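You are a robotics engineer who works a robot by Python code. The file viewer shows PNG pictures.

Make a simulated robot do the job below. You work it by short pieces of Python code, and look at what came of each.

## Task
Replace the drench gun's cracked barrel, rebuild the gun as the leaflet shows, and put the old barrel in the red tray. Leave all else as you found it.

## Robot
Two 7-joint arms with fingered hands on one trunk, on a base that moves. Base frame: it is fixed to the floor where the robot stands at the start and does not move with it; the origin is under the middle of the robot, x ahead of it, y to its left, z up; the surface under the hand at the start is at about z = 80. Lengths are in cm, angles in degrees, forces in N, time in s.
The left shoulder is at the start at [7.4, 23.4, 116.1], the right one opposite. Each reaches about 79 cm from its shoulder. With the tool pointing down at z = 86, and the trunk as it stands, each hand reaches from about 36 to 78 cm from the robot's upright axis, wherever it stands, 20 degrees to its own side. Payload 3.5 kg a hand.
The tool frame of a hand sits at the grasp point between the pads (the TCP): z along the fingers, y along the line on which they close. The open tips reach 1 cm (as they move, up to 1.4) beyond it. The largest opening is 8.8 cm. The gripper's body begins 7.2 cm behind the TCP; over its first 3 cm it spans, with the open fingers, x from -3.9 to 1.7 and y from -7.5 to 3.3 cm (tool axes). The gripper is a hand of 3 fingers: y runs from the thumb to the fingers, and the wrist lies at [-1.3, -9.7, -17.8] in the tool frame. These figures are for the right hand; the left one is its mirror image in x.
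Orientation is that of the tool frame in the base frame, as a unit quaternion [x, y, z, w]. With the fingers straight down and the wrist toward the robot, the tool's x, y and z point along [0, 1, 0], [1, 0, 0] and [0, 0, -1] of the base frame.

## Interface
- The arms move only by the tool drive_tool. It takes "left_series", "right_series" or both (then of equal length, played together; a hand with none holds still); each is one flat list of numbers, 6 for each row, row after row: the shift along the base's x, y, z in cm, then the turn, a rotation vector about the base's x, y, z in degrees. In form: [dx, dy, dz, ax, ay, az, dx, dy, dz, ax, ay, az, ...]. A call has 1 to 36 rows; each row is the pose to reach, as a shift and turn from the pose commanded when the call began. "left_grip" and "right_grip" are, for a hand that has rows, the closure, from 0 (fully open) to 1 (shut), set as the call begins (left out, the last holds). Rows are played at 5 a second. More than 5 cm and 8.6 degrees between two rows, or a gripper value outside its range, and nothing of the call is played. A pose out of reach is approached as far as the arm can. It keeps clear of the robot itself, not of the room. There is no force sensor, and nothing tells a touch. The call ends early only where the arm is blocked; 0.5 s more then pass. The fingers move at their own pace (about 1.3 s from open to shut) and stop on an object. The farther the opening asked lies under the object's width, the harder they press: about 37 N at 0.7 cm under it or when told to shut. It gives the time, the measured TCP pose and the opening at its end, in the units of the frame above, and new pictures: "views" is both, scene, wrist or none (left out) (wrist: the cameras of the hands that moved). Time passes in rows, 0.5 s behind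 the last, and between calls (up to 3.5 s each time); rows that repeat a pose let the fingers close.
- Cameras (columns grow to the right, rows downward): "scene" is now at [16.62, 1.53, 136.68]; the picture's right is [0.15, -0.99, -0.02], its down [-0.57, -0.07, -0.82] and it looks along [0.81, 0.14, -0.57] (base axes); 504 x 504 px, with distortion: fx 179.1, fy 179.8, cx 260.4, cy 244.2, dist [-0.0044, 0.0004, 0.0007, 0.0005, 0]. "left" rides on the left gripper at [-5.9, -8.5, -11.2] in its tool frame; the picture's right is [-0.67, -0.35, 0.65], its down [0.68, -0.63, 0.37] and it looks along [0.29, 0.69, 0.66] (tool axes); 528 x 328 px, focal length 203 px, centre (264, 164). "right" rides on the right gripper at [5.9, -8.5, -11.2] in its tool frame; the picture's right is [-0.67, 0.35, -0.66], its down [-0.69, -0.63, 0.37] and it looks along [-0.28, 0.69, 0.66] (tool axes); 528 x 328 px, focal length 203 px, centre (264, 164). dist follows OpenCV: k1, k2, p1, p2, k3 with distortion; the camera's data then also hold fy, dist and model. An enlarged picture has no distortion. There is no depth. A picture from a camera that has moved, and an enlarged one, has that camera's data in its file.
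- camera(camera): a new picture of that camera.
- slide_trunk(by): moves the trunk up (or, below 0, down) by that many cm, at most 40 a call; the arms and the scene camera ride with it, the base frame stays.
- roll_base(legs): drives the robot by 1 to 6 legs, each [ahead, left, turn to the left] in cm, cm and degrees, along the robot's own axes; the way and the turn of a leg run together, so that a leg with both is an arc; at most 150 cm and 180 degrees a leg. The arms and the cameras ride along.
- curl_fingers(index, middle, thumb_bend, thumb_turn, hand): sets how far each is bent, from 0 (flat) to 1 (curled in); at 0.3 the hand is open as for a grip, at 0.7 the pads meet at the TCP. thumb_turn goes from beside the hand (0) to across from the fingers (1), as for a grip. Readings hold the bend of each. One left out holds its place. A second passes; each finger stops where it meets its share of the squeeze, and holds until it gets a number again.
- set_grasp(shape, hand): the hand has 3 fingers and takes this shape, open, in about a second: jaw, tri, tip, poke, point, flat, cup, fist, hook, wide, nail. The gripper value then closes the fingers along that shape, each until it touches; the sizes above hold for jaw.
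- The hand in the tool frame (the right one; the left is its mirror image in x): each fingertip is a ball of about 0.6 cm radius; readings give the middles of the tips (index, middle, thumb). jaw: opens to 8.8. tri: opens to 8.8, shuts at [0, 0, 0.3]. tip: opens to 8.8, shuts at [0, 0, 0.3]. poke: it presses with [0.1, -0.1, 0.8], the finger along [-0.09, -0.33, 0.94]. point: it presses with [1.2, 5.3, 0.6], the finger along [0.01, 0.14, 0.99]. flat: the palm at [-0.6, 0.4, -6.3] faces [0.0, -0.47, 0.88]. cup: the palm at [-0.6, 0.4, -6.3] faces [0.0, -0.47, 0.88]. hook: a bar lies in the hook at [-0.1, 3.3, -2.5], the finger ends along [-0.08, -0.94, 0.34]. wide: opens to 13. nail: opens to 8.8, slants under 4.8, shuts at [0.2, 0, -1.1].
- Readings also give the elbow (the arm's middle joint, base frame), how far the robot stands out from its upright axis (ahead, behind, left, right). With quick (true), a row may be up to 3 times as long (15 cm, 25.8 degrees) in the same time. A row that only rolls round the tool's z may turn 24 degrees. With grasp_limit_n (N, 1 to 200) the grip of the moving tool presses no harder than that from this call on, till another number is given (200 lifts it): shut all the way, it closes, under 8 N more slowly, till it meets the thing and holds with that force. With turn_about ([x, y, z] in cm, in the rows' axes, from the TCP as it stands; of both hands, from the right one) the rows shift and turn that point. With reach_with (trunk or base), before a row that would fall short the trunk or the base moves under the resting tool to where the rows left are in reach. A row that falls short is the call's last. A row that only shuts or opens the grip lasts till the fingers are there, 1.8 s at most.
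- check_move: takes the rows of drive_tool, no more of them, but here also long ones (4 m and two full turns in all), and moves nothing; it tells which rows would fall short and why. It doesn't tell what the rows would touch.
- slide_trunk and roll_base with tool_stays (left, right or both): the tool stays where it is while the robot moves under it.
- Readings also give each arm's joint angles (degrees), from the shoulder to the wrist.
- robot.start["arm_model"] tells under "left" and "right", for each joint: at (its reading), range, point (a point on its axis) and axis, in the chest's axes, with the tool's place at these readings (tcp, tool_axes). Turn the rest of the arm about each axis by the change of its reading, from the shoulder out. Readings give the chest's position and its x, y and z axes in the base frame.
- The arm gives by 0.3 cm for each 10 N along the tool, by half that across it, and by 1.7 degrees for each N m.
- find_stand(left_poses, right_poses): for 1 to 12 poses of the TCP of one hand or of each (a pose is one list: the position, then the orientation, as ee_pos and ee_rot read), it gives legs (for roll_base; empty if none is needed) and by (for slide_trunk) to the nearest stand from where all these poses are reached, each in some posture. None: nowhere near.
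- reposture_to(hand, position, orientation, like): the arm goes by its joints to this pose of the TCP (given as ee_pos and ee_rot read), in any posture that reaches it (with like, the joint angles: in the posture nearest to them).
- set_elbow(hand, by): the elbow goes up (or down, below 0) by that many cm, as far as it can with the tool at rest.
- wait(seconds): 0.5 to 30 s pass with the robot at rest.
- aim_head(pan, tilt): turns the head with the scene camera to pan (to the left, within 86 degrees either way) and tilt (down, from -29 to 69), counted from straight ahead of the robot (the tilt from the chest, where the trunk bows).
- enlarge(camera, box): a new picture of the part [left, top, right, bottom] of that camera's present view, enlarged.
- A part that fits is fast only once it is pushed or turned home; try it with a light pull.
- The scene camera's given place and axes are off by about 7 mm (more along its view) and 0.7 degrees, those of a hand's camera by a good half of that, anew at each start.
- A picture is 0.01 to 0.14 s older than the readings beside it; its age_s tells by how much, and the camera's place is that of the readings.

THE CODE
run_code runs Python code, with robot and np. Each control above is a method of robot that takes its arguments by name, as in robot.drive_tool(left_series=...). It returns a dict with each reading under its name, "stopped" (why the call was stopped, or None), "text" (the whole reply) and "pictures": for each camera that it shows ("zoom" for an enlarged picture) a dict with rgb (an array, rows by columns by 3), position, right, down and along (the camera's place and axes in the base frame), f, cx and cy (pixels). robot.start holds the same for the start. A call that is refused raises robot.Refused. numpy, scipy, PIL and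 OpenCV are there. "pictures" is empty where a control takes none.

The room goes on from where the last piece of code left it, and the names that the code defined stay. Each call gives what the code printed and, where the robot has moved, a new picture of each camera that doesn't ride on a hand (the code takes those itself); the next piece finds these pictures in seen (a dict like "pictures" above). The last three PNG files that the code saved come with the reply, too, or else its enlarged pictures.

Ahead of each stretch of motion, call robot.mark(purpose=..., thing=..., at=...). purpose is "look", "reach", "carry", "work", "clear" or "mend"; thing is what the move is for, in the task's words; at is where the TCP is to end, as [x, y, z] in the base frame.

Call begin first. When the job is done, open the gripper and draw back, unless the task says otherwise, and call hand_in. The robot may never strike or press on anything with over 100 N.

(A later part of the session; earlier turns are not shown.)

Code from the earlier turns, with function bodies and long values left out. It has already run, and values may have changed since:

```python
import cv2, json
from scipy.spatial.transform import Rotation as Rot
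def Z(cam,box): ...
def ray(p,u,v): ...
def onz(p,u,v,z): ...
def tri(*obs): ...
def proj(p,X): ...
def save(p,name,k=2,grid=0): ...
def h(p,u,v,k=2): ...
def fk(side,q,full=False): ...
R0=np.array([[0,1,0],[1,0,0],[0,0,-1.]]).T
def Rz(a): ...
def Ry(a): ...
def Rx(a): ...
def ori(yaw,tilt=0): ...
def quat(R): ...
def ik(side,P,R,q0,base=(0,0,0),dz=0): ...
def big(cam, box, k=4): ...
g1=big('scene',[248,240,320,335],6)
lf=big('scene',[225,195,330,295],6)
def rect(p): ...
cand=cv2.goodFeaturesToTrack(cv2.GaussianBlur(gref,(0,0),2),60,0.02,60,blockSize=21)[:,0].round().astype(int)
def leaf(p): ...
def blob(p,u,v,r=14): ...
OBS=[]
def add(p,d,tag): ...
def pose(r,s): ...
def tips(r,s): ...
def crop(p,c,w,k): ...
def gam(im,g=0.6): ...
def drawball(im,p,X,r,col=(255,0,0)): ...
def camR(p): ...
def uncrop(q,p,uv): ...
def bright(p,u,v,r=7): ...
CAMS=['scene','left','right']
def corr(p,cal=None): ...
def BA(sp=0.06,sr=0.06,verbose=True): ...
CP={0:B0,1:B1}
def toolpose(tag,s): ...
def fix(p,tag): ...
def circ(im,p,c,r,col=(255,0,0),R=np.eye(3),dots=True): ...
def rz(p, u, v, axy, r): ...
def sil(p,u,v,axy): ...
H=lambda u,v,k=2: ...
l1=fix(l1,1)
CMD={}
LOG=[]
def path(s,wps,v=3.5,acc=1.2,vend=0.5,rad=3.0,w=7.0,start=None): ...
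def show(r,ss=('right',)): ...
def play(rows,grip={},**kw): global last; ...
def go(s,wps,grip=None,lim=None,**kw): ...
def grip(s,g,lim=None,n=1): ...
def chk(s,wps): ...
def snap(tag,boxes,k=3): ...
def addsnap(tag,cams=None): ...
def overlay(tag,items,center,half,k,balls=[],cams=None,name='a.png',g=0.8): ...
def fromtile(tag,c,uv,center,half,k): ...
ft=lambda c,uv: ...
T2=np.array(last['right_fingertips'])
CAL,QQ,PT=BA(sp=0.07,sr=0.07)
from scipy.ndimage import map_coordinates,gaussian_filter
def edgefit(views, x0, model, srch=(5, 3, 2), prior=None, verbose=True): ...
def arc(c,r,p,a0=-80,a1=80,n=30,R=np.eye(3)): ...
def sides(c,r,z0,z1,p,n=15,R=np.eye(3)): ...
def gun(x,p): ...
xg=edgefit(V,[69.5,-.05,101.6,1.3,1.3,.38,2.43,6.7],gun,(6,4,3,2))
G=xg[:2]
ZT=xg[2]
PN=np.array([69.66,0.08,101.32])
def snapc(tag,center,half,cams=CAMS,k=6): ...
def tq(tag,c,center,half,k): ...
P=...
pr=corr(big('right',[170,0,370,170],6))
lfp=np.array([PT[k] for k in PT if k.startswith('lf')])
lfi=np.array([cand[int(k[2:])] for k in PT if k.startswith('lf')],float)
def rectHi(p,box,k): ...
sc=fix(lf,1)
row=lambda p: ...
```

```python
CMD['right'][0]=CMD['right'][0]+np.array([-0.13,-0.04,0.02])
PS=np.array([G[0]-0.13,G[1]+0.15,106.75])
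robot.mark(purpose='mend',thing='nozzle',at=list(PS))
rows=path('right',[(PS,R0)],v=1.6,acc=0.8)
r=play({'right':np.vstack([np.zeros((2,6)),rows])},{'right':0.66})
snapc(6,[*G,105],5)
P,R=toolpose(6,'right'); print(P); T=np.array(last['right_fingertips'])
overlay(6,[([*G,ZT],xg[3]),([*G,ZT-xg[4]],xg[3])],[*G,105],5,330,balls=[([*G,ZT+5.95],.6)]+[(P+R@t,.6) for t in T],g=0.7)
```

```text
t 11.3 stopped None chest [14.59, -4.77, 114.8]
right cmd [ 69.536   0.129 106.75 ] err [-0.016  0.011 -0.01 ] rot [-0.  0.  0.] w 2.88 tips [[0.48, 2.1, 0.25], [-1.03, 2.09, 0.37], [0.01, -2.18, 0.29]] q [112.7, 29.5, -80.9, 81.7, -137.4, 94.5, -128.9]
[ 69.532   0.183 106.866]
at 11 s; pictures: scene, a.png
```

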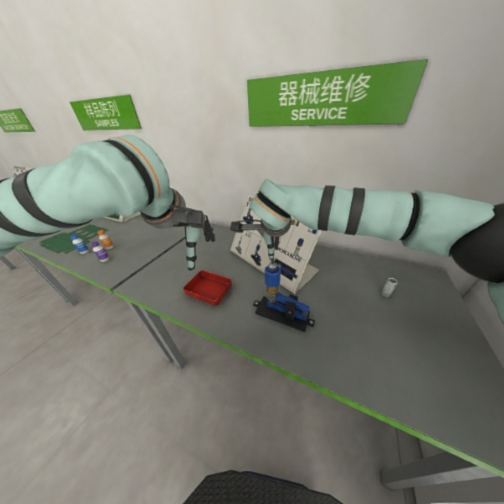

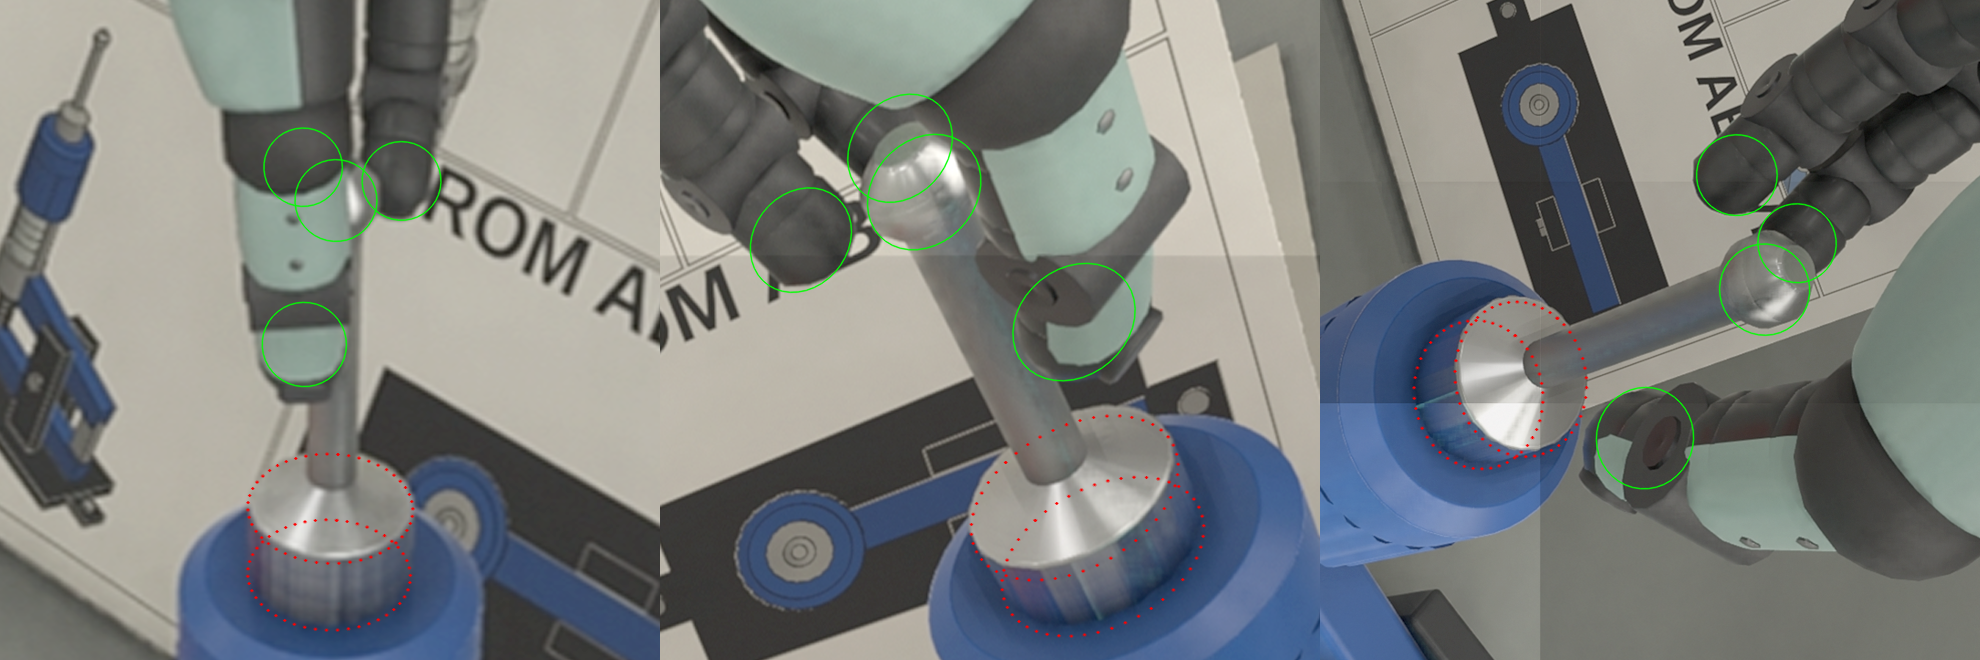

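```python
r=grip('right',1,lim=35)
robot.mark(purpose='work',thing='nozzle',at=list(PS+[0,0,0.9]))
r=play({'right':[[0,0,0.3,0,0,0],[0,0,0.6,0,0,0],[0,0,0.9,0,0,0]]})
snapc(7,[*G,104],6)
P,R=toolpose(7,'right'); print(P); T=np.array(last['right_fingertips'])
overlay(7,[([*G,ZT],xg[3]),([*G,ZT-xg[4]],xg[3])],[*G,104],5.5,330,balls=[([*G,ZT+5.95],.6)]+[(P+R@t,.6) for t in T],g=0.7)
```

```text
t 12.8 stopped None chest [14.56, -4.81, 114.8]
right cmd [ 69.536   0.129 106.75 ] err [ 0.004  0.091 -0.06 ] rot [-0.   -0.    0.16] w 0.03 tips [[0.68, 0.05, 0.04], [-0.94, 0.61, 0.36], [0.06, -0.28, 0.19]] q [112.7, 29.5, -80.9, 81.9, -137.3, 94.6, -128.8]
t 13.9 stopped None chest [14.54, -4.75, 114.79]
right cmd [ 69.536   0.129 107.65 ] err [-0.346  0.081 -0.75 ] rot [-0.08  0.4   0.08] w 0.03 tips [[0.54, -0.46, -0.16], [-1.06, 0.1, 0.21], [-0.17, 0.1, 0.07]] q [113.0, 29.6, -80.9, 81.9, -136.7, 94.8, -129.0]
[ 69.137   0.156 106.74 ]
at 14 s; pictures: scene, a.png
```

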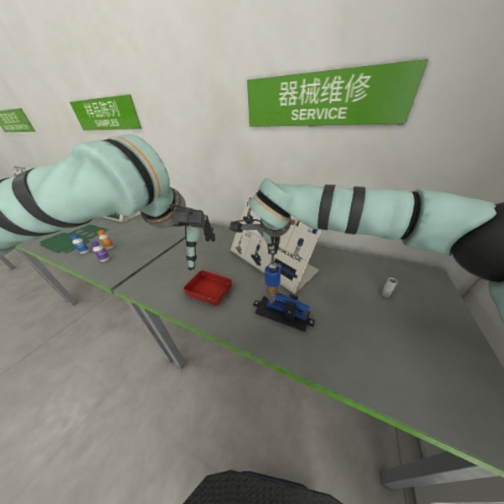

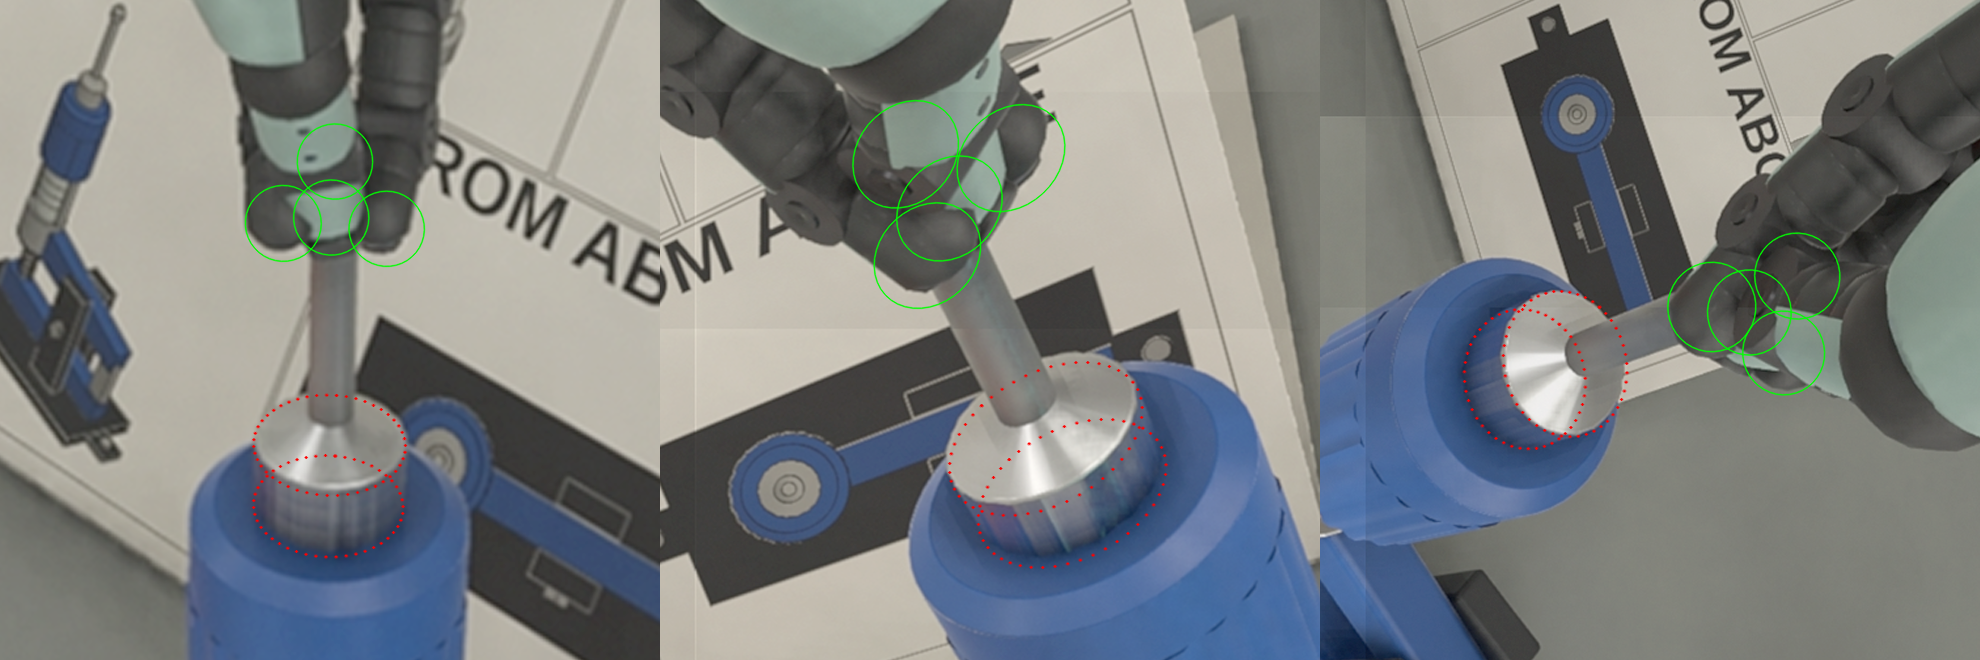

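```python
def RT(yaw,tilt=12): return ori(yaw,tilt)
cN=np.array([-0.13,0.1,0.28])
def gp(xy,z,R,c): return np.array([xy[0],xy[1],z])-R@c
PN=gp(G,100.9,RT(-30),cN); print(PN)
chk('right',[(gp(G,100.9,RT(a),cN),RT(a)) for a in (-30,0,20,35,45)])
robot.mark(purpose='mend',thing='nozzle',at=list(PN))
S0=(CMD['right'][0]+[0,0,-0.9],CMD['right'][1])
rows=path('right',[(gp(G,102.6,RT(-30),cN),RT(-30)),(PN,RT(-30))],v=2,acc=0.8,rad=1,start=S0); rows[:,2]-=0.9
r=play({'right':np.vstack([[[0,0,-0.5,0,0,0],[0,0,-0.9,0,0,0],[0,0,-0.9,0,0,0]],rows])},{'right':0.56})
snapc(8,[*G,103],6)
P,R=toolpose(8,'right'); print(P); T=np.array(last['right_fingertips']); print(P+T@R.T)
overlay(8,[([*G,ZT],xg[3]),([*G,ZT-xg[4]],xg[3])],[*G,103],5.5,330,balls=[([*G,ZT+5.95],.6)]+[(P+R@t,.6) for t in T],g=0.7)
```

```text
[ 69.613   0.089 101.201]
every row is in reach
right fingertips at the last pose, as now bent (base frame): [[69.0, 0.1, 101.5], [70.4, -0.5, 100.9], [69.8, 0.0, 101.1]]
t 16.6 stopped None chest [14.7, -4.85, 114.52]
right cmd [ 69.613   0.089 101.201] err [0.057 0.011 0.039] rot [-0.32 -0.26  0.31] w 4.09 tips [[0.42, 2.66, 0.31], [-0.92, 2.52, 0.25], [-0.02, -2.59, 0.33]] q [111.5, 25.8, -88.1, 83.7, -143.5, 99.6, -92.1]
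[ 69.638   0.106 101.256]
[[ 72.182  -0.806 101.051]
 [ 71.403  -1.884 100.83 ]
 [ 67.417   1.438 100.919]]
at 17 s; pictures: scene, a.png
```

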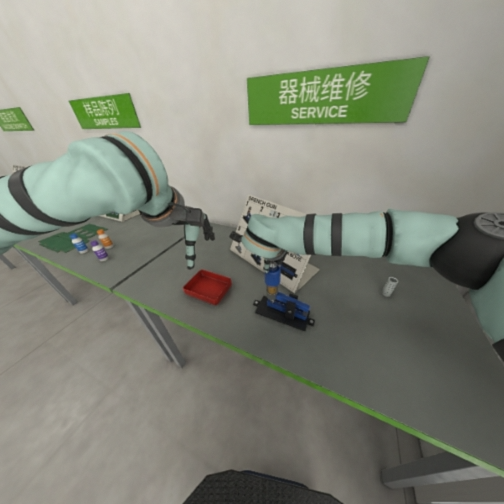

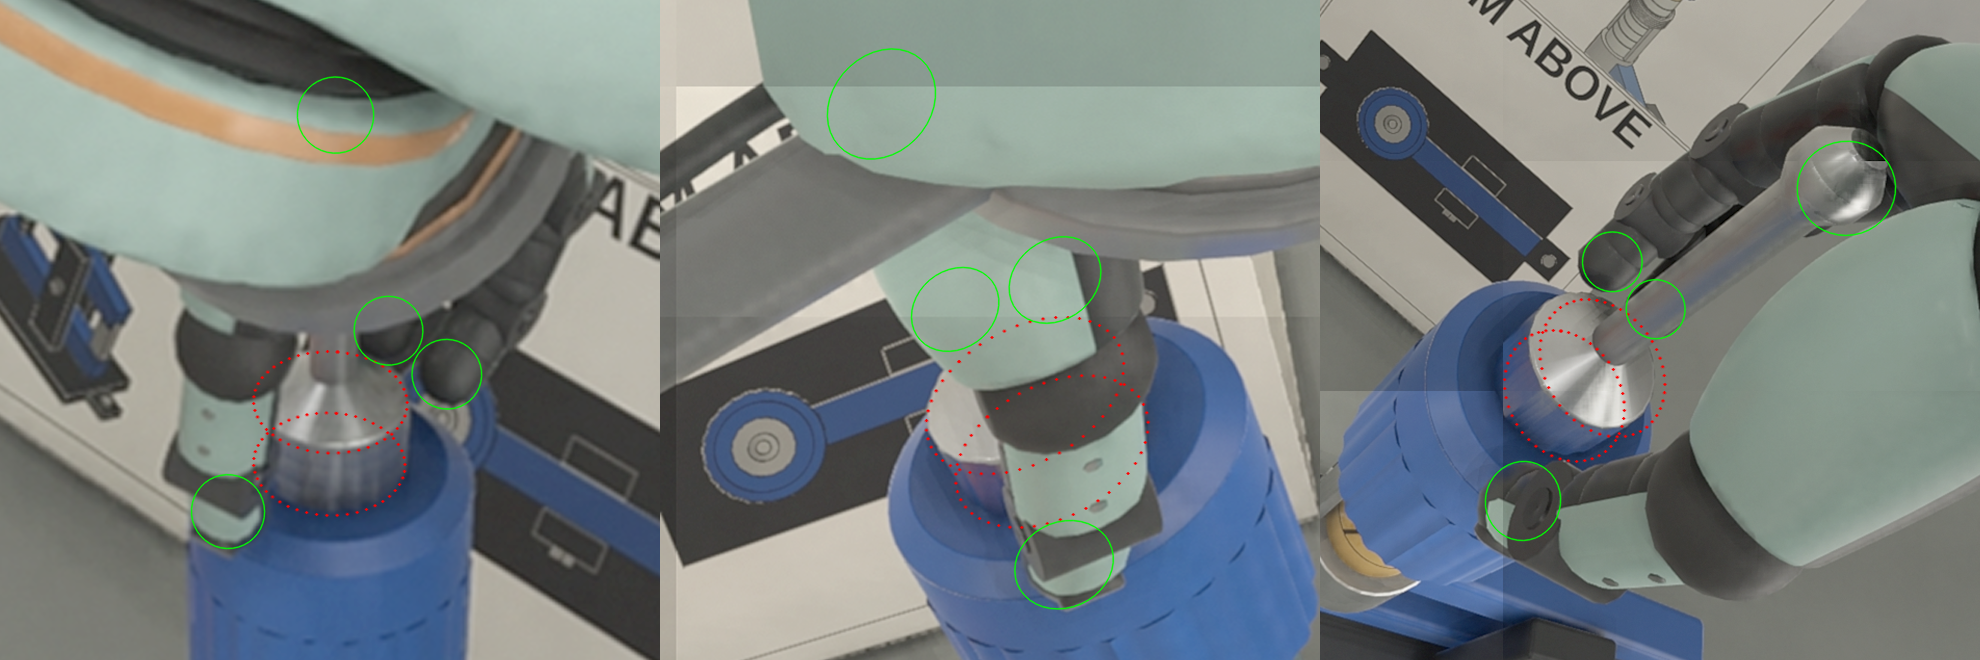

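```python
CP8=CP[8]
snap(9,{'scene':[200,190,340,340],'left':[200,0,528,220],'right':[60,0,400,328]})
addsnap(9)
idx={(o['cam'],o['tag']):i for i,o in enumerate(OBS)}
CAL,QQ,PT=BA(sp=0.08,sr=0.08)
V=[fix(g1,1),fix(l1,1),fix(CP[2]['left'],2),fix(CP[2]['right'],2)]
xg=edgefit(V,xg,gun,(5,3,2))
xg9=edgefit([fix(CP8['right'],9),fix(CP8['scene'],9)],xg,gun,(12,8,5,3,2),prior=[1,1,1,.01,.01,.01,.01,.01])
```

```text
scene 26 ['Lb']
left 29 ['Lb', 'Rb']
right 25 []
scene [ 0.071 -0.008 -0.513  0.675 -0.05   0.186] [0.125 0.13  0.122 0.136 0.133 0.095]
left [-0.168 -0.34   0.932 -0.519 -0.278 -0.07 ] [0.071 0.084 0.126 0.146 0.125 0.089]
right [-0.486  0.088  0.102 -0.348  0.135  0.314] [0.066 0.072 0.117 0.133 0.132 0.101]
scene 0 45 0.1 [-0.007  0.01  -0.014  0.011 -0.001 -0.007]
left 0 34 0.07 [-0.004 -0.029  0.004  0.005  0.01  -0.044]
right 0 21 0.12 [-0.052  0.027 -0.05  -0.014 -0.076  0.058]
scene 1 47 0.07 [ 0.011  0.01   0.08  -0.015  0.03   0.005]
left 1 39 0.1 [-0.001 -0.083  0.182 -0.009  0.054  0.03 ]
right 1 21 0.11 [ 0.023 -0.045  0.175 -0.03  -0.002  0.008]
scene 2 31 0.1 [ 0.002 -0.034 -0.07   0.028 -0.026  0.001]
left 2 37 0.06 [ 0.018  0.02  -0.057  0.014 -0.023 -0.031]
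right 2 34 0.08 [-0.068 -0.019 -0.09   0.048  0.029 -0.027]
scene 9 22 0.04 [-0.005  0.014 -0.002 -0.013 -0.004  0.004]
left 9 29 0.07 [-0.022  0.073 -0.043 -0.029 -0.051  0.042]
right 9 25 0.1 [ 0.075  0.041  0.013 -0.015  0.05  -0.023]
[[0.4, 0.6], [-0.5, -0.9], [-0.9, -0.1], [0.2, -1.0], [-0.7, -0.0], [0.6, -0.2], [0.2, 0.9], [0.0, -0.2], [0.1, -0.1], [0.1, 0.1], [-0.1, 0.1], [-0.1, 0.0], [-0.0, 0.1], [-0.4, -0.0], [0.4, 0.2], [-0.1, 0.0], [-0.2, 1.2]]
Lb [71.366  5.959 80.954] [0.121 0.062 0.142]
Rb [ 66.201 -13.744  80.959] [0.109 0.072 0.142]
foot [ 93.076 -19.546  80.521] [0.378 0.121 0.324]
s1 [ 64.831  -0.916 106.872] [0.102 0.045 0.114]
s2 [ 64.876  -0.739 106.015] [0.101 0.043 0.116]
fit [ 69.787  -0.024 101.413   1.291   1.407   0.4     2.44    6.906] n 554 med 0.48
fit [ 69.816  -0.034 101.403   1.287   1.408   0.4     2.461   6.907] n 220 med 0.34
at 17 s; pictures: scene.png, left.png, right.png
```

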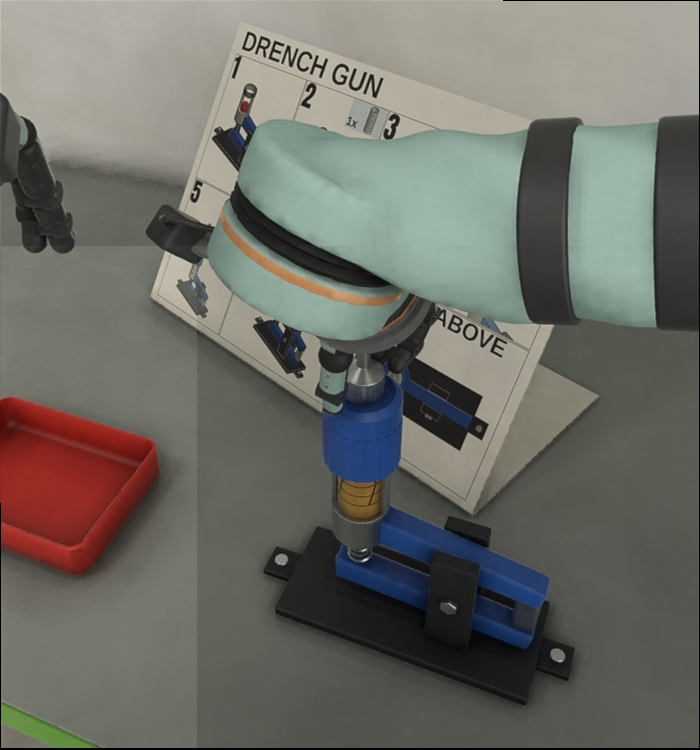

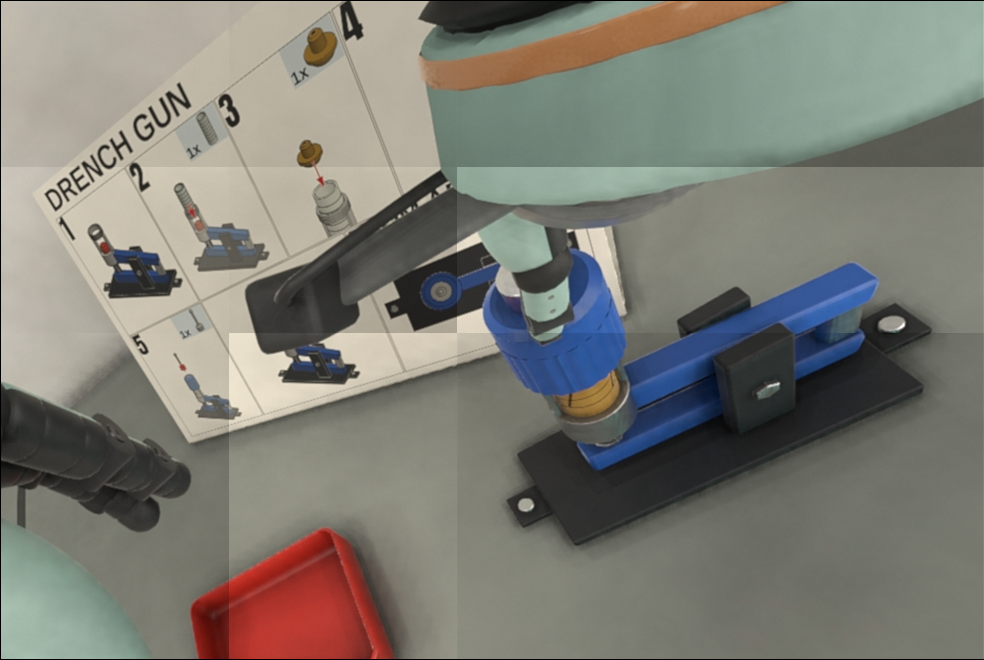

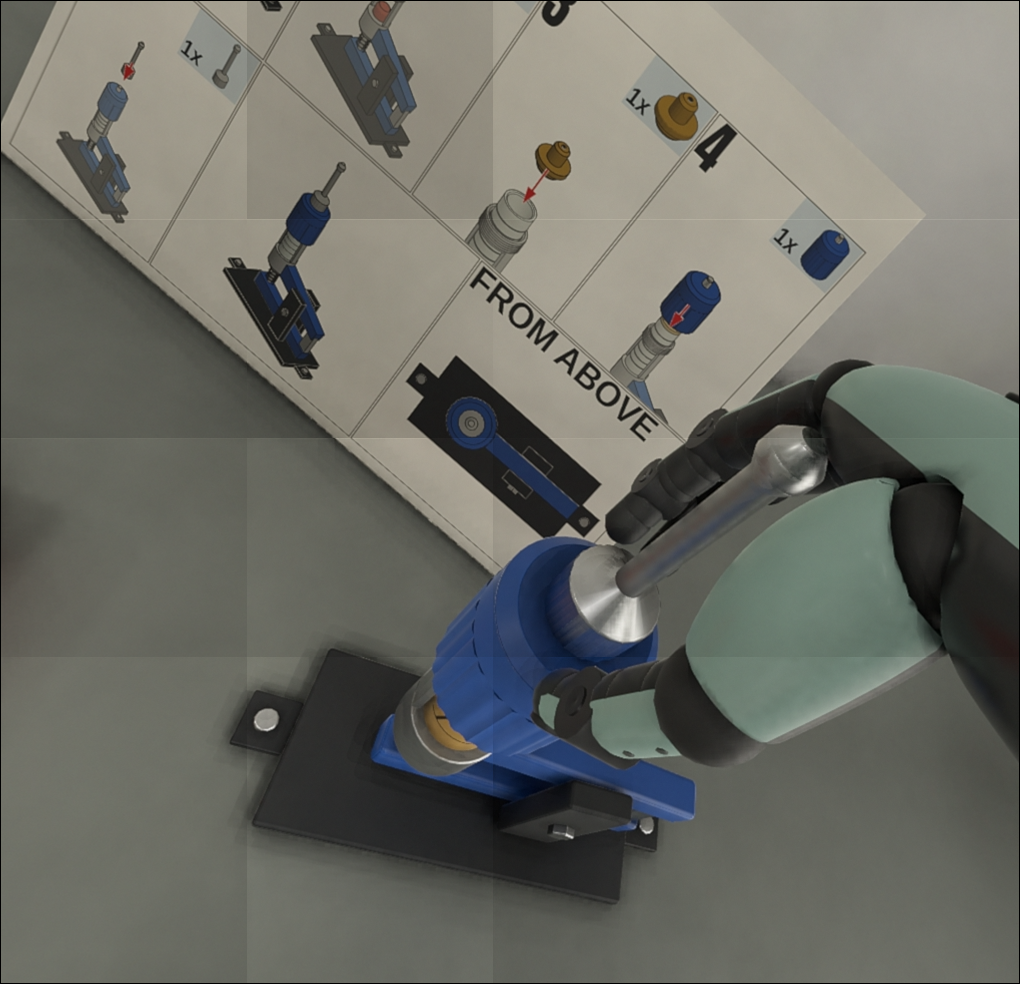

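```python
G=np.array([69.81,-0.03]); ZT=101.39
a=Z('right',[265,60,353,115]); b=Z('right',[260,82,312,114]); c=Z('right',[225,165,313,220])
save(a,'a.png',2.5);save(b,'b.png',2);save(gam(c['rgb'],0.7),'c.png',2.5)
```

```text
at 17 s; pictures: a.png, b.png, c.png
```

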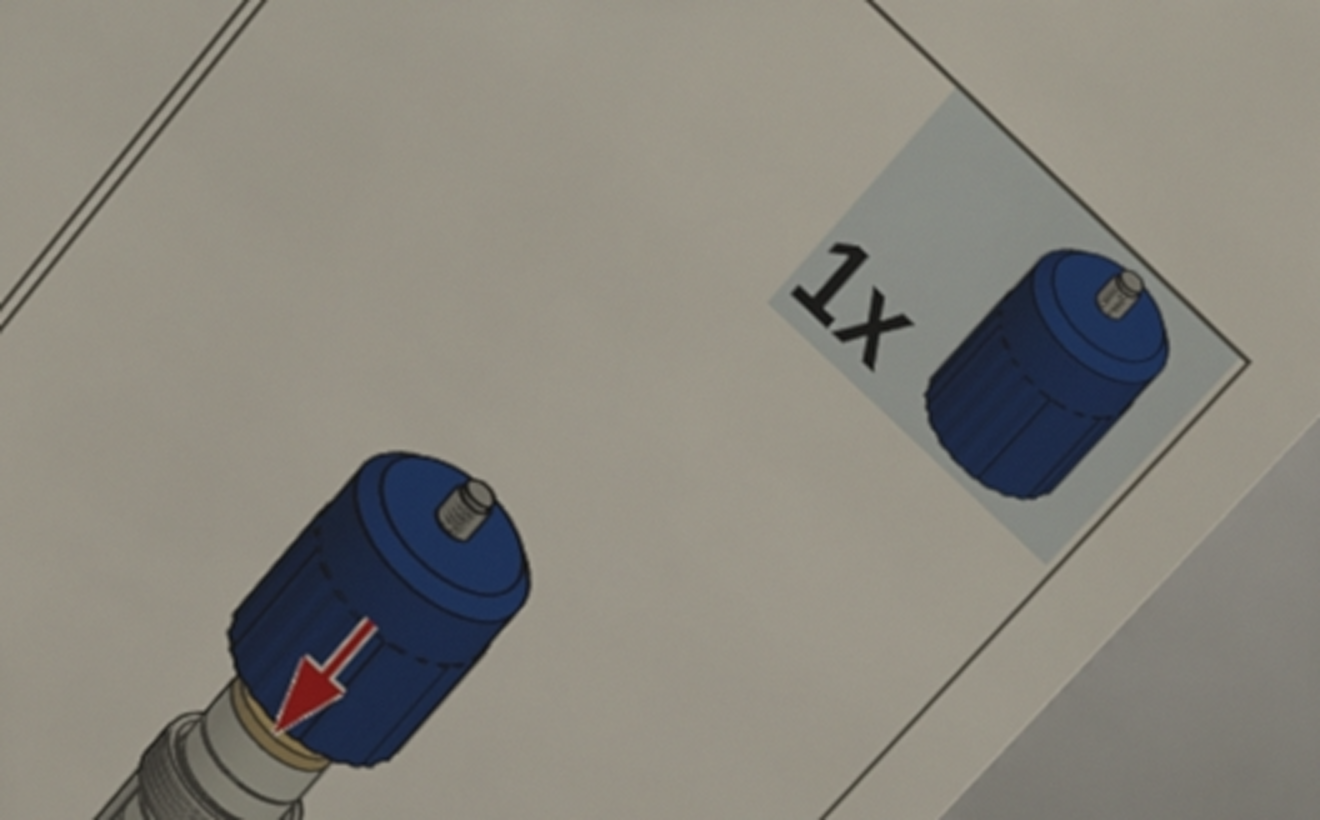

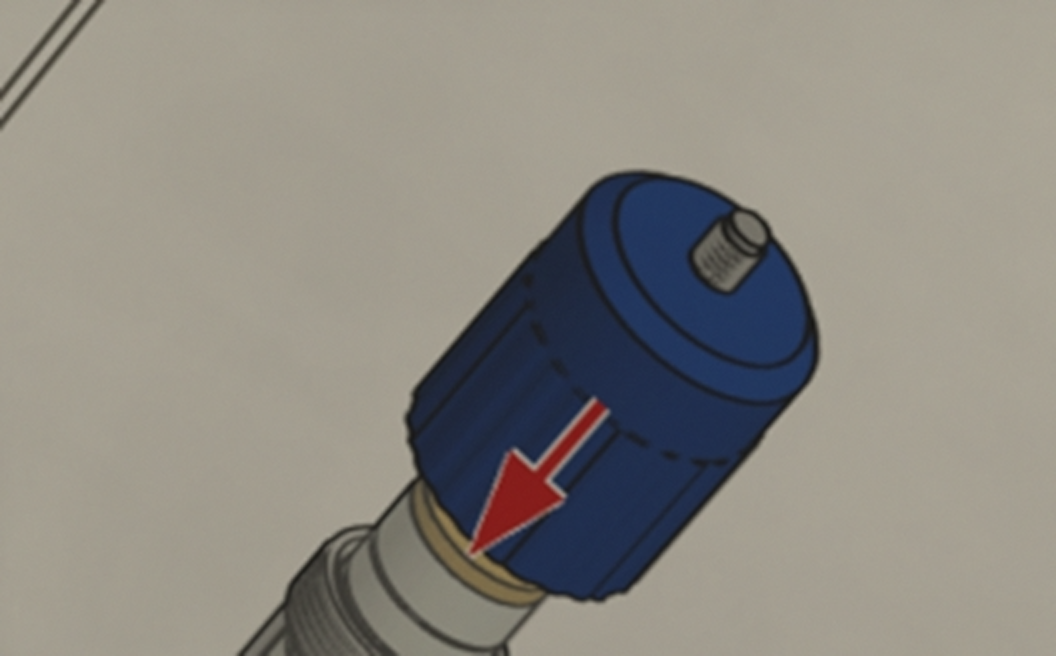

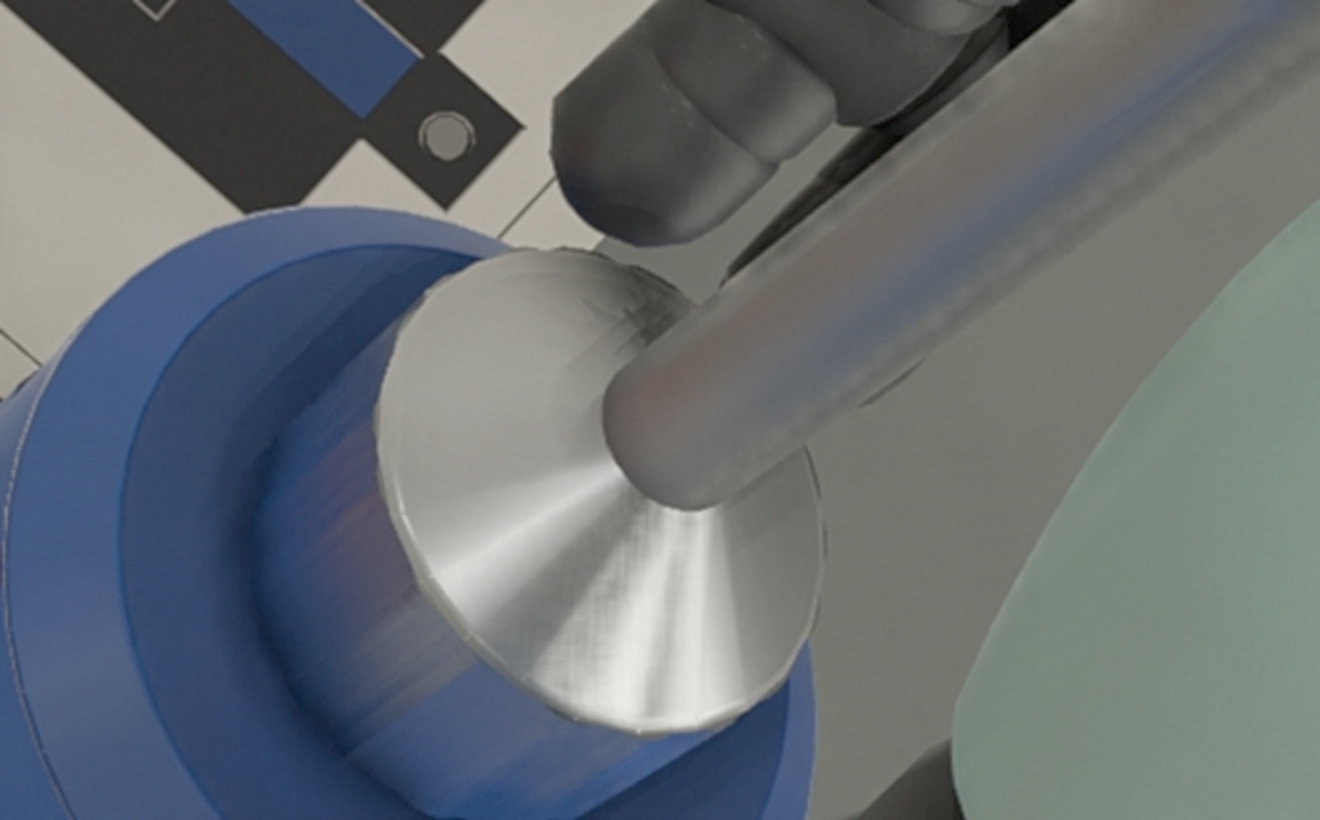

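```python
cN=np.array([-0.13,0.0,0.28])
def twist(s,a0,a1,z0,z1,Rf,c,step=8.0,xy=None):
    xy=G if xy is None else xy
    n=int(np.ceil(abs(a1-a0)/step))+1
    w=np.ones(n); w[0]=w[-1]=0.5; t=np.cumsum(w)/w.sum()
    P0,Rb=CMD[s]; rows=[]
    for u in t:
        R=Rf(a0+(a1-a0)*u); rows.append(np.r_[gp(xy,z0+(z1-z0)*u,R,c)-P0,Rot.from_matrix(R@Rb.T).as_rotvec(degrees=True)])
    return np.array(rows)
ZG=100.72
robot.mark(purpose='work',thing='nozzle',at=list(gp(G,ZG,RT(45),cN)))
r=go('right',[(gp(G,ZG,RT(-30),cN),RT(-30))])
r=grip('right',1,lim=22)
r=play({'right':twist('right',-30,45,ZG,ZG+0.02,RT,cN)})
def capm(x,p):
    c=lambda z:np.array([x[0],x[1],x[2]+z])
    return [arc(c(0),2.02,p,-100,-15,20),arc(c(-0.42),2.44,p,-80,-15,20)]
snapc(10,[*G,101],5)
P,R=toolpose(10,'right'); print(P); T=np.array(last['right_fingertips']); print(P+T@R.T)
overlay(10,[([*G,ZT],xg[3]),([*G,ZT-xg[4]],xg[3]),([*G,ZT-xg[4]],2.02)],[*G,100.5],4,330,g=0.7)
```

```text
t 17.1 stopped None chest [14.71, -4.85, 114.53]
right cmd [ 69.844   0.03  101.021] err [ 0.126  0.18  -0.031] rot [-0.37 -0.16  0.31] w 4.09 tips [[0.42, 2.66, 0.31], [-0.92, 2.52, 0.25], [-0.02, -2.59, 0.33]] q [111.3, 25.5, -88.2, 83.0, -143.5, 99.3, -92.3]
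t 19.0 stopped None chest [14.71, -4.84, 114.53]
right cmd [ 69.844   0.03  101.021] err [ 0.176  0.19  -0.021] rot [-0.37 -0.16  0.31] w 1.71 tips [[0.64, 1.38, 0.28], [-0.91, 1.52, 0.25], [0.12, -1.43, 0.22]] q [111.3, 25.5, -88.2, 82.9, -143.5, 99.2, -92.4]
t 21.8 stopped None chest [14.6, -4.85, 114.92]
right cmd [ 69.761   0.019 101.041] err [0.119 0.171 0.019] rot [ 0.15 -0.34 -0.84] w 1.7 tips [[0.4, 1.32, 0.34], [-1.06, 1.51, 0.22], [-0.2, -1.47, 0.21]] q [102.1, 37.8, -83.5, 79.2, -94.9, 52.2, -171.7]
[ 69.754   0.096 101.17 ]
[[ 70.379   1.348 100.928]
 [ 71.528   0.439 100.739]
 [ 68.806  -1.036 100.915]]
at 22 s; pictures: scene, a.png
```

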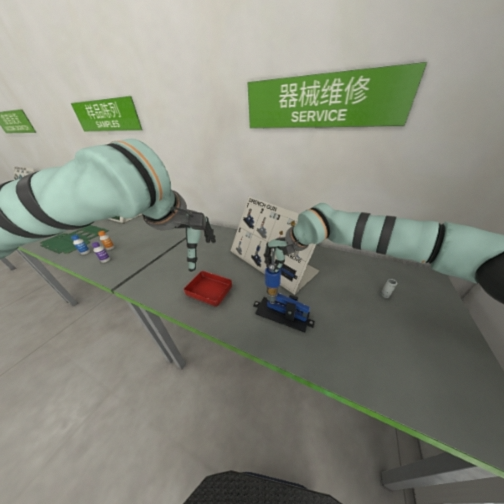

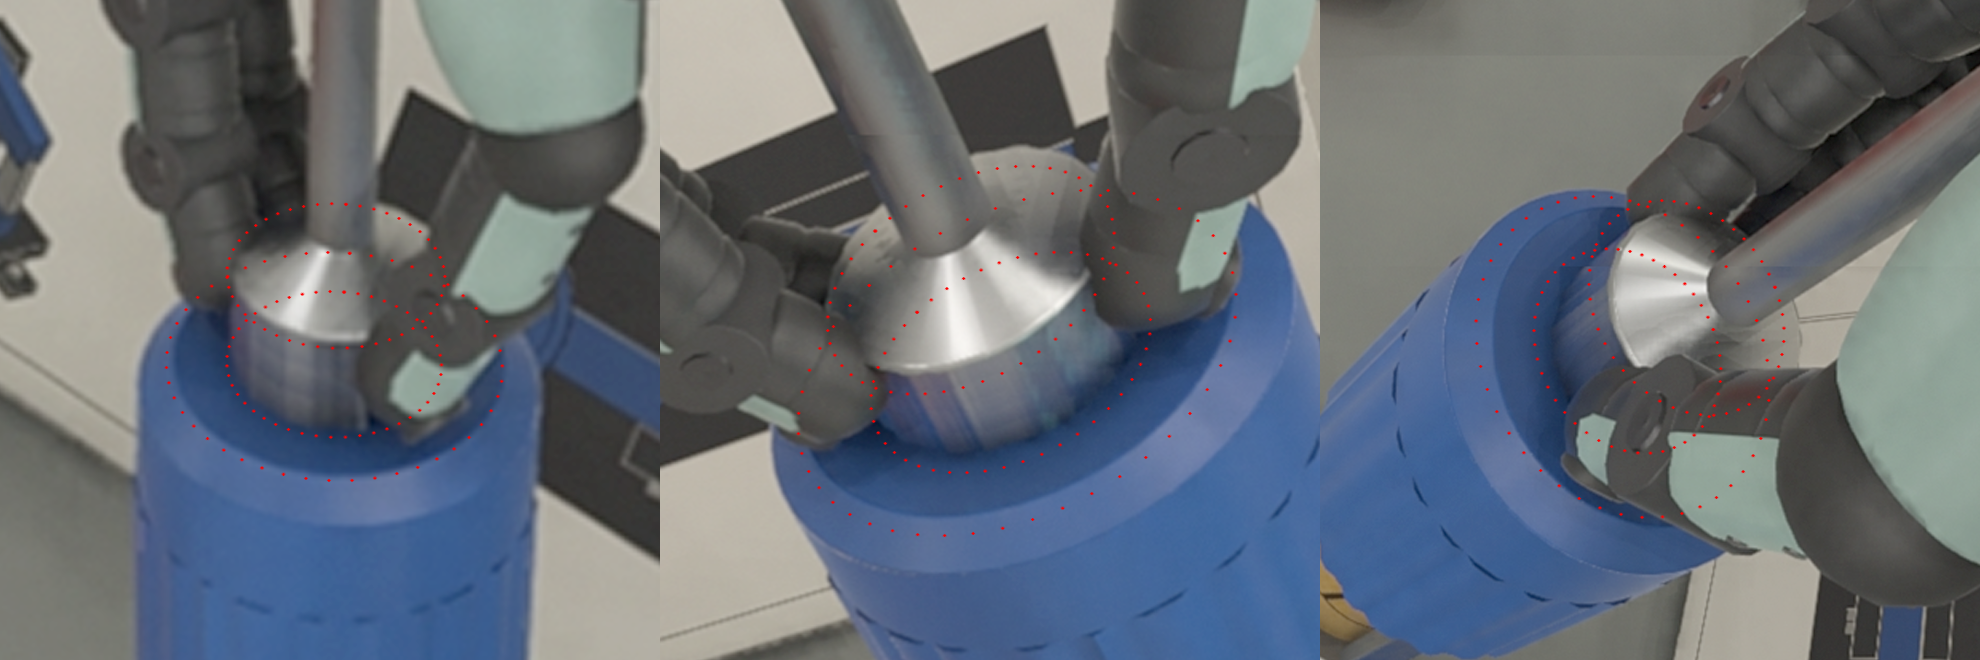

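```python
def capnoz(x,p):
    c=lambda z:np.array([x[0],x[1],x[2]+z])
    return [arc(c(0),2.03,p,-110,110,50),arc(c(-0.41),2.44,p,-80,80,40)]+sides(c(0),2.44,-1.8,-0.6,p,10)+[arc(c(1.41+x[3]),1.29,p,-150,150,60)]+sides(c(x[3]),0.4,2.6,5,p,15)
def meas(p,x0=None):
    q=corr(p); x0=np.array([*G,ZT-1.41,0]) if x0 is None else x0
    # coarse search across the view, then the edge fit
    g=sum(np.hypot(*np.gradient(gaussian_filter(q['rgb'][...,c].astype(float),1.2))) for c in range(3)); g=np.minimum(g,12)
    uv=proj(q,np.vstack(capnoz(x0,q)[:4])); s=q['f']/((x0[:3]-q['position'])@q['along']); n=int(0.4*s); best=(0,0,0)
    for du in range(-n,n+1,1 if n<15 else 2):
        for dv in range(-n,n+1,1 if n<15 else 2):
            v=map_coordinates(g,[uv[:,1]+dv,uv[:,0]+du],order=1).mean()
            if v>best[0]: best=(v,du,dv)
    x1=x0.copy(); x1[:3]+=(best[1]*q['right']+best[2]*q['down'])/s
    return edgefit([q],x1,capnoz,(int(0.12*s)+2,3,2),prior=[.1,.1,.1,1])
for t,c in[(6,'left'),(6,'right'),(6,'scene'),(8,'right'),(10,'left'),(10,'right'),(10,'scene')]:
    print(t,c,end=' '); meas((CP8 if t==8 else CP[t])[c])
def unwrap(p,x,r,z0,z1,a0=90,a1=270,k=6,kz=100):
    a=np.radians(np.arange(a0,a1,1/k)); z=np.arange(z1,z0,-1/kz)
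    X=np.stack(np.broadcast_arrays(x[0]+r*np.cos(a)[None],x[1]+r*np.sin(a)[None],x[2]+z[:,None]),-1)
    uv=proj(corr(p),X).astype(np.float32); return cv2.remap(p['rgb'],uv[...,0],uv[...,1],cv2.INTER_CUBIC)
ims=[]
for t,c in[(6,'left'),(10,'left'),(8,'right'),(10,'right')]:
    p=(CP8 if t==8 else CP[t])[c]; x=meas(p); ims+= [gam(unwrap(p,x,1.29,0,1.5),.7),gam(unwrap(p,x,2.44,-2.6,-1.4),.7)]
save(np.vstack(ims),'a.png',1)
```

```text
6 left fit [70.063 -0.163 99.832  0.021] n 185 med 0.41
6 right fit [69.863 -0.059 99.991  0.012] n 180 med 0.5
6 scene fit [ 69.885  -0.02  100.002  -0.024] n 178 med 0.25
8 right fit [69.886  0.016 99.891  0.025] n 143 med 0.44
10 left fit [70.046 -0.205 99.917  0.032] n 169 med 0.44
10 right fit [69.983 -0.193 99.975  0.057] n 155 med 0.33
10 scene fit [ 69.883  -0.083 100.023   0.008] n 168 med 0.26
fit [70.063 -0.163 99.832  0.021] n 185 med 0.41
fit [70.046 -0.205 99.917  0.032] n 169 med 0.44
fit [69.886  0.016 99.891  0.025] n 143 med 0.44
fit [69.983 -0.193 99.975  0.057] n 155 med 0.33
at 22 s; pictures: a.png
```

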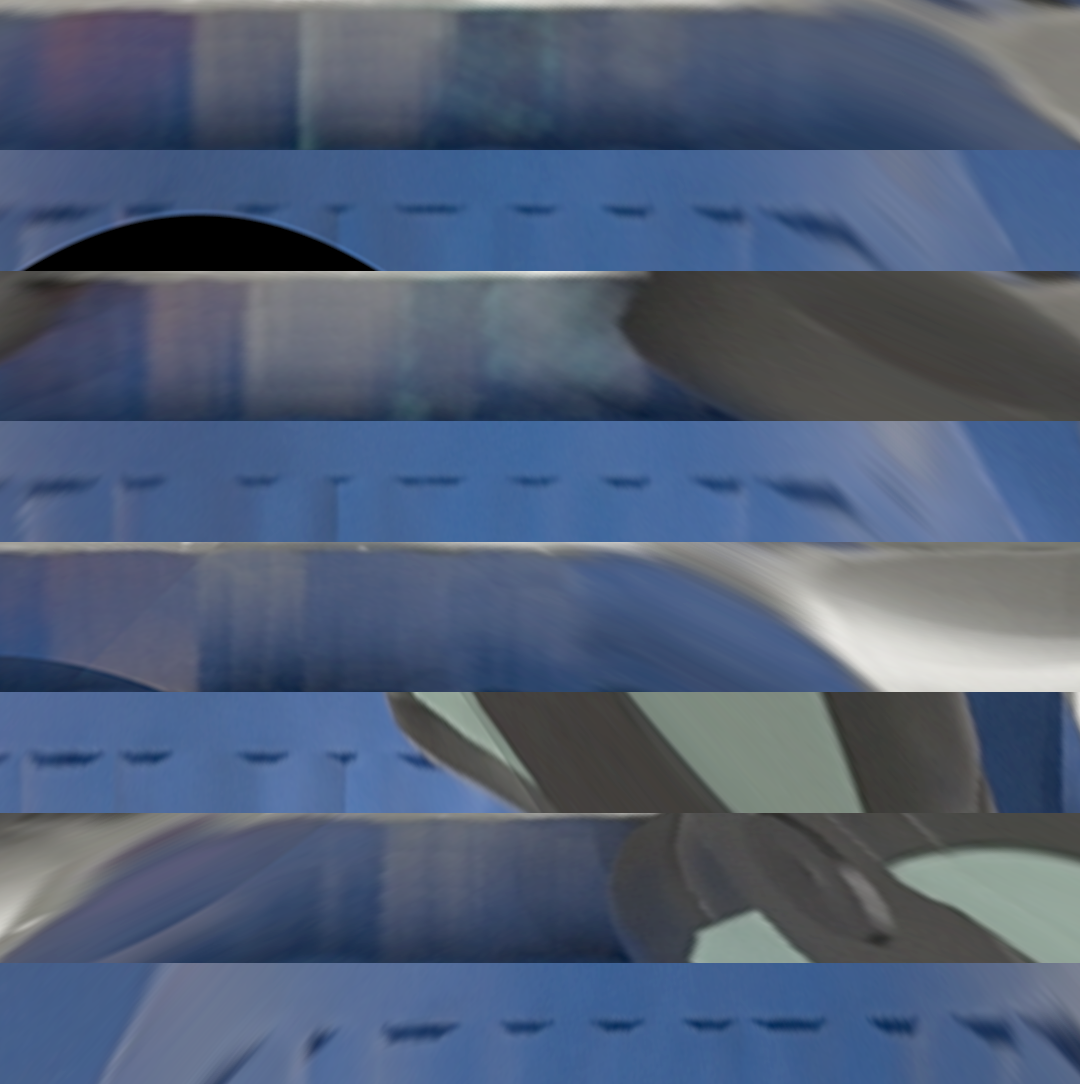

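```python
def test(tag,dz=0.3):
    r=play({'right':[[0,0,dz/2,0,0,0],[0,0,dz,0,0,0]]})
    look(tag)
def look(tag):
    snapc(tag,[*G,101],4.5)
    ims=[]
    for c in CAMS:
        print(c,end=' '); x=meas(CP[tag][c])
    overlay(tag,[],[*G,100.5],4,300,g=0.7)
test(11)
```

```text
t 22.5 stopped None chest [14.58, -4.8, 114.66]
right cmd [ 69.761   0.019 101.341] err [ 0.109  0.171 -0.251] rot [ 0.09 -0.21 -0.68] w 1.69 tips [[0.4, 1.32, 0.34], [-1.06, 1.51, 0.22], [-0.2, -1.47, 0.21]] q [105.2, 38.4, -87.4, 79.7, -90.7, 49.5, -171.1]
scene fit [ 69.868  -0.034 100.04    0.012] n 167 med 0.26
left fit [ 69.995  -0.122 100.003   0.026] n 160 med 0.37
right fit [69.974 -0.194 99.987  0.051] n 148 med 0.49
at 23 s; pictures: scene, a.png
```

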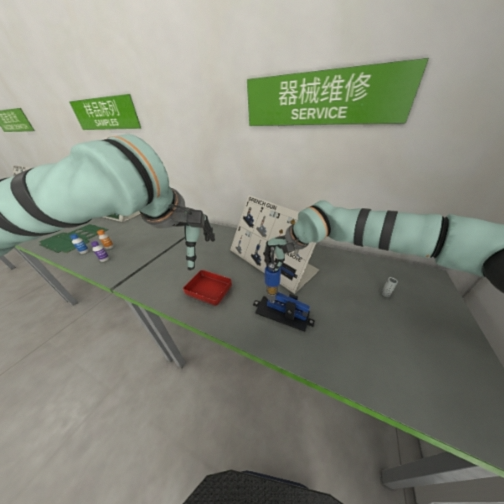

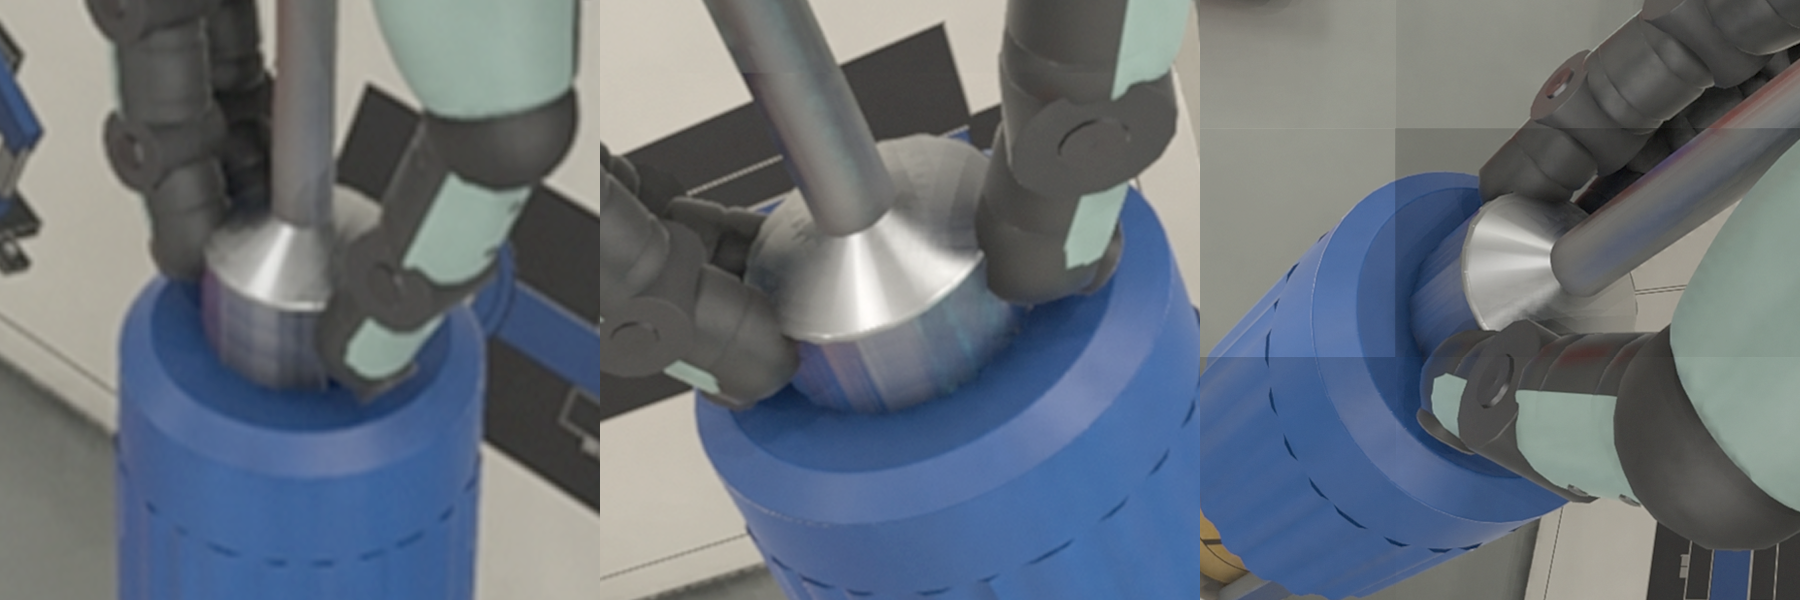

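```python
G=np.array([69.82,-0.10])
chk('right',[(gp(G,ZG,RT(a),cN),RT(a)) for a in (30,10,-10,-30,-45,-55,-65,-75,-85,-95)])
for a in (-45,-60,-75):
    P=gp(G,ZG,RT(a),cN); print(a,'cam',P+RT(a)@[5.9,-8.5,-11.2],'wrist',P+RT(a)@[-1.3,-9.7,-17.8])
P,R=pose(last,'left'); print('left tcp',P,'cam',P+R@[-5.9,-8.5,-11.2],'wrist',P+R@[1.3,-9.7,-17.8])
```

```text
right hand would fall short: row 9, 10 (row 9: the arm would meet the robot's body; short by 0.0 cm and 13.0 degrees; no clear posture reaches the last pose from here; it does with the base 7.1 cm ahead and 7.1 to the left; it does with the tool turned by [9.0, -12.0, 2.0] degrees about the base axes; with reach_with the robot looks for a place from which the rows are in reach)
right fingertips at the last pose, as now bent (base frame): [[70.3, -1.4, 100.9], [68.9, -1.5, 100.6], [69.9, 1.4, 100.8]]
-45 cam [ 66.293   8.393 113.203] wrist [ 59.494   3.292 118.162]
-60 cam [ 68.611   9.017 113.203] wrist [ 60.723   5.849 118.162]
-75 cam [ 71.012   9.019 113.203] wrist [ 62.573   8.    118.162]
left tcp [ 58.18  14.38 114.13] cam [ 49.696   8.496 125.35 ] wrist [ 48.505  15.705 131.942]
at 23 s; pictures: scene
```

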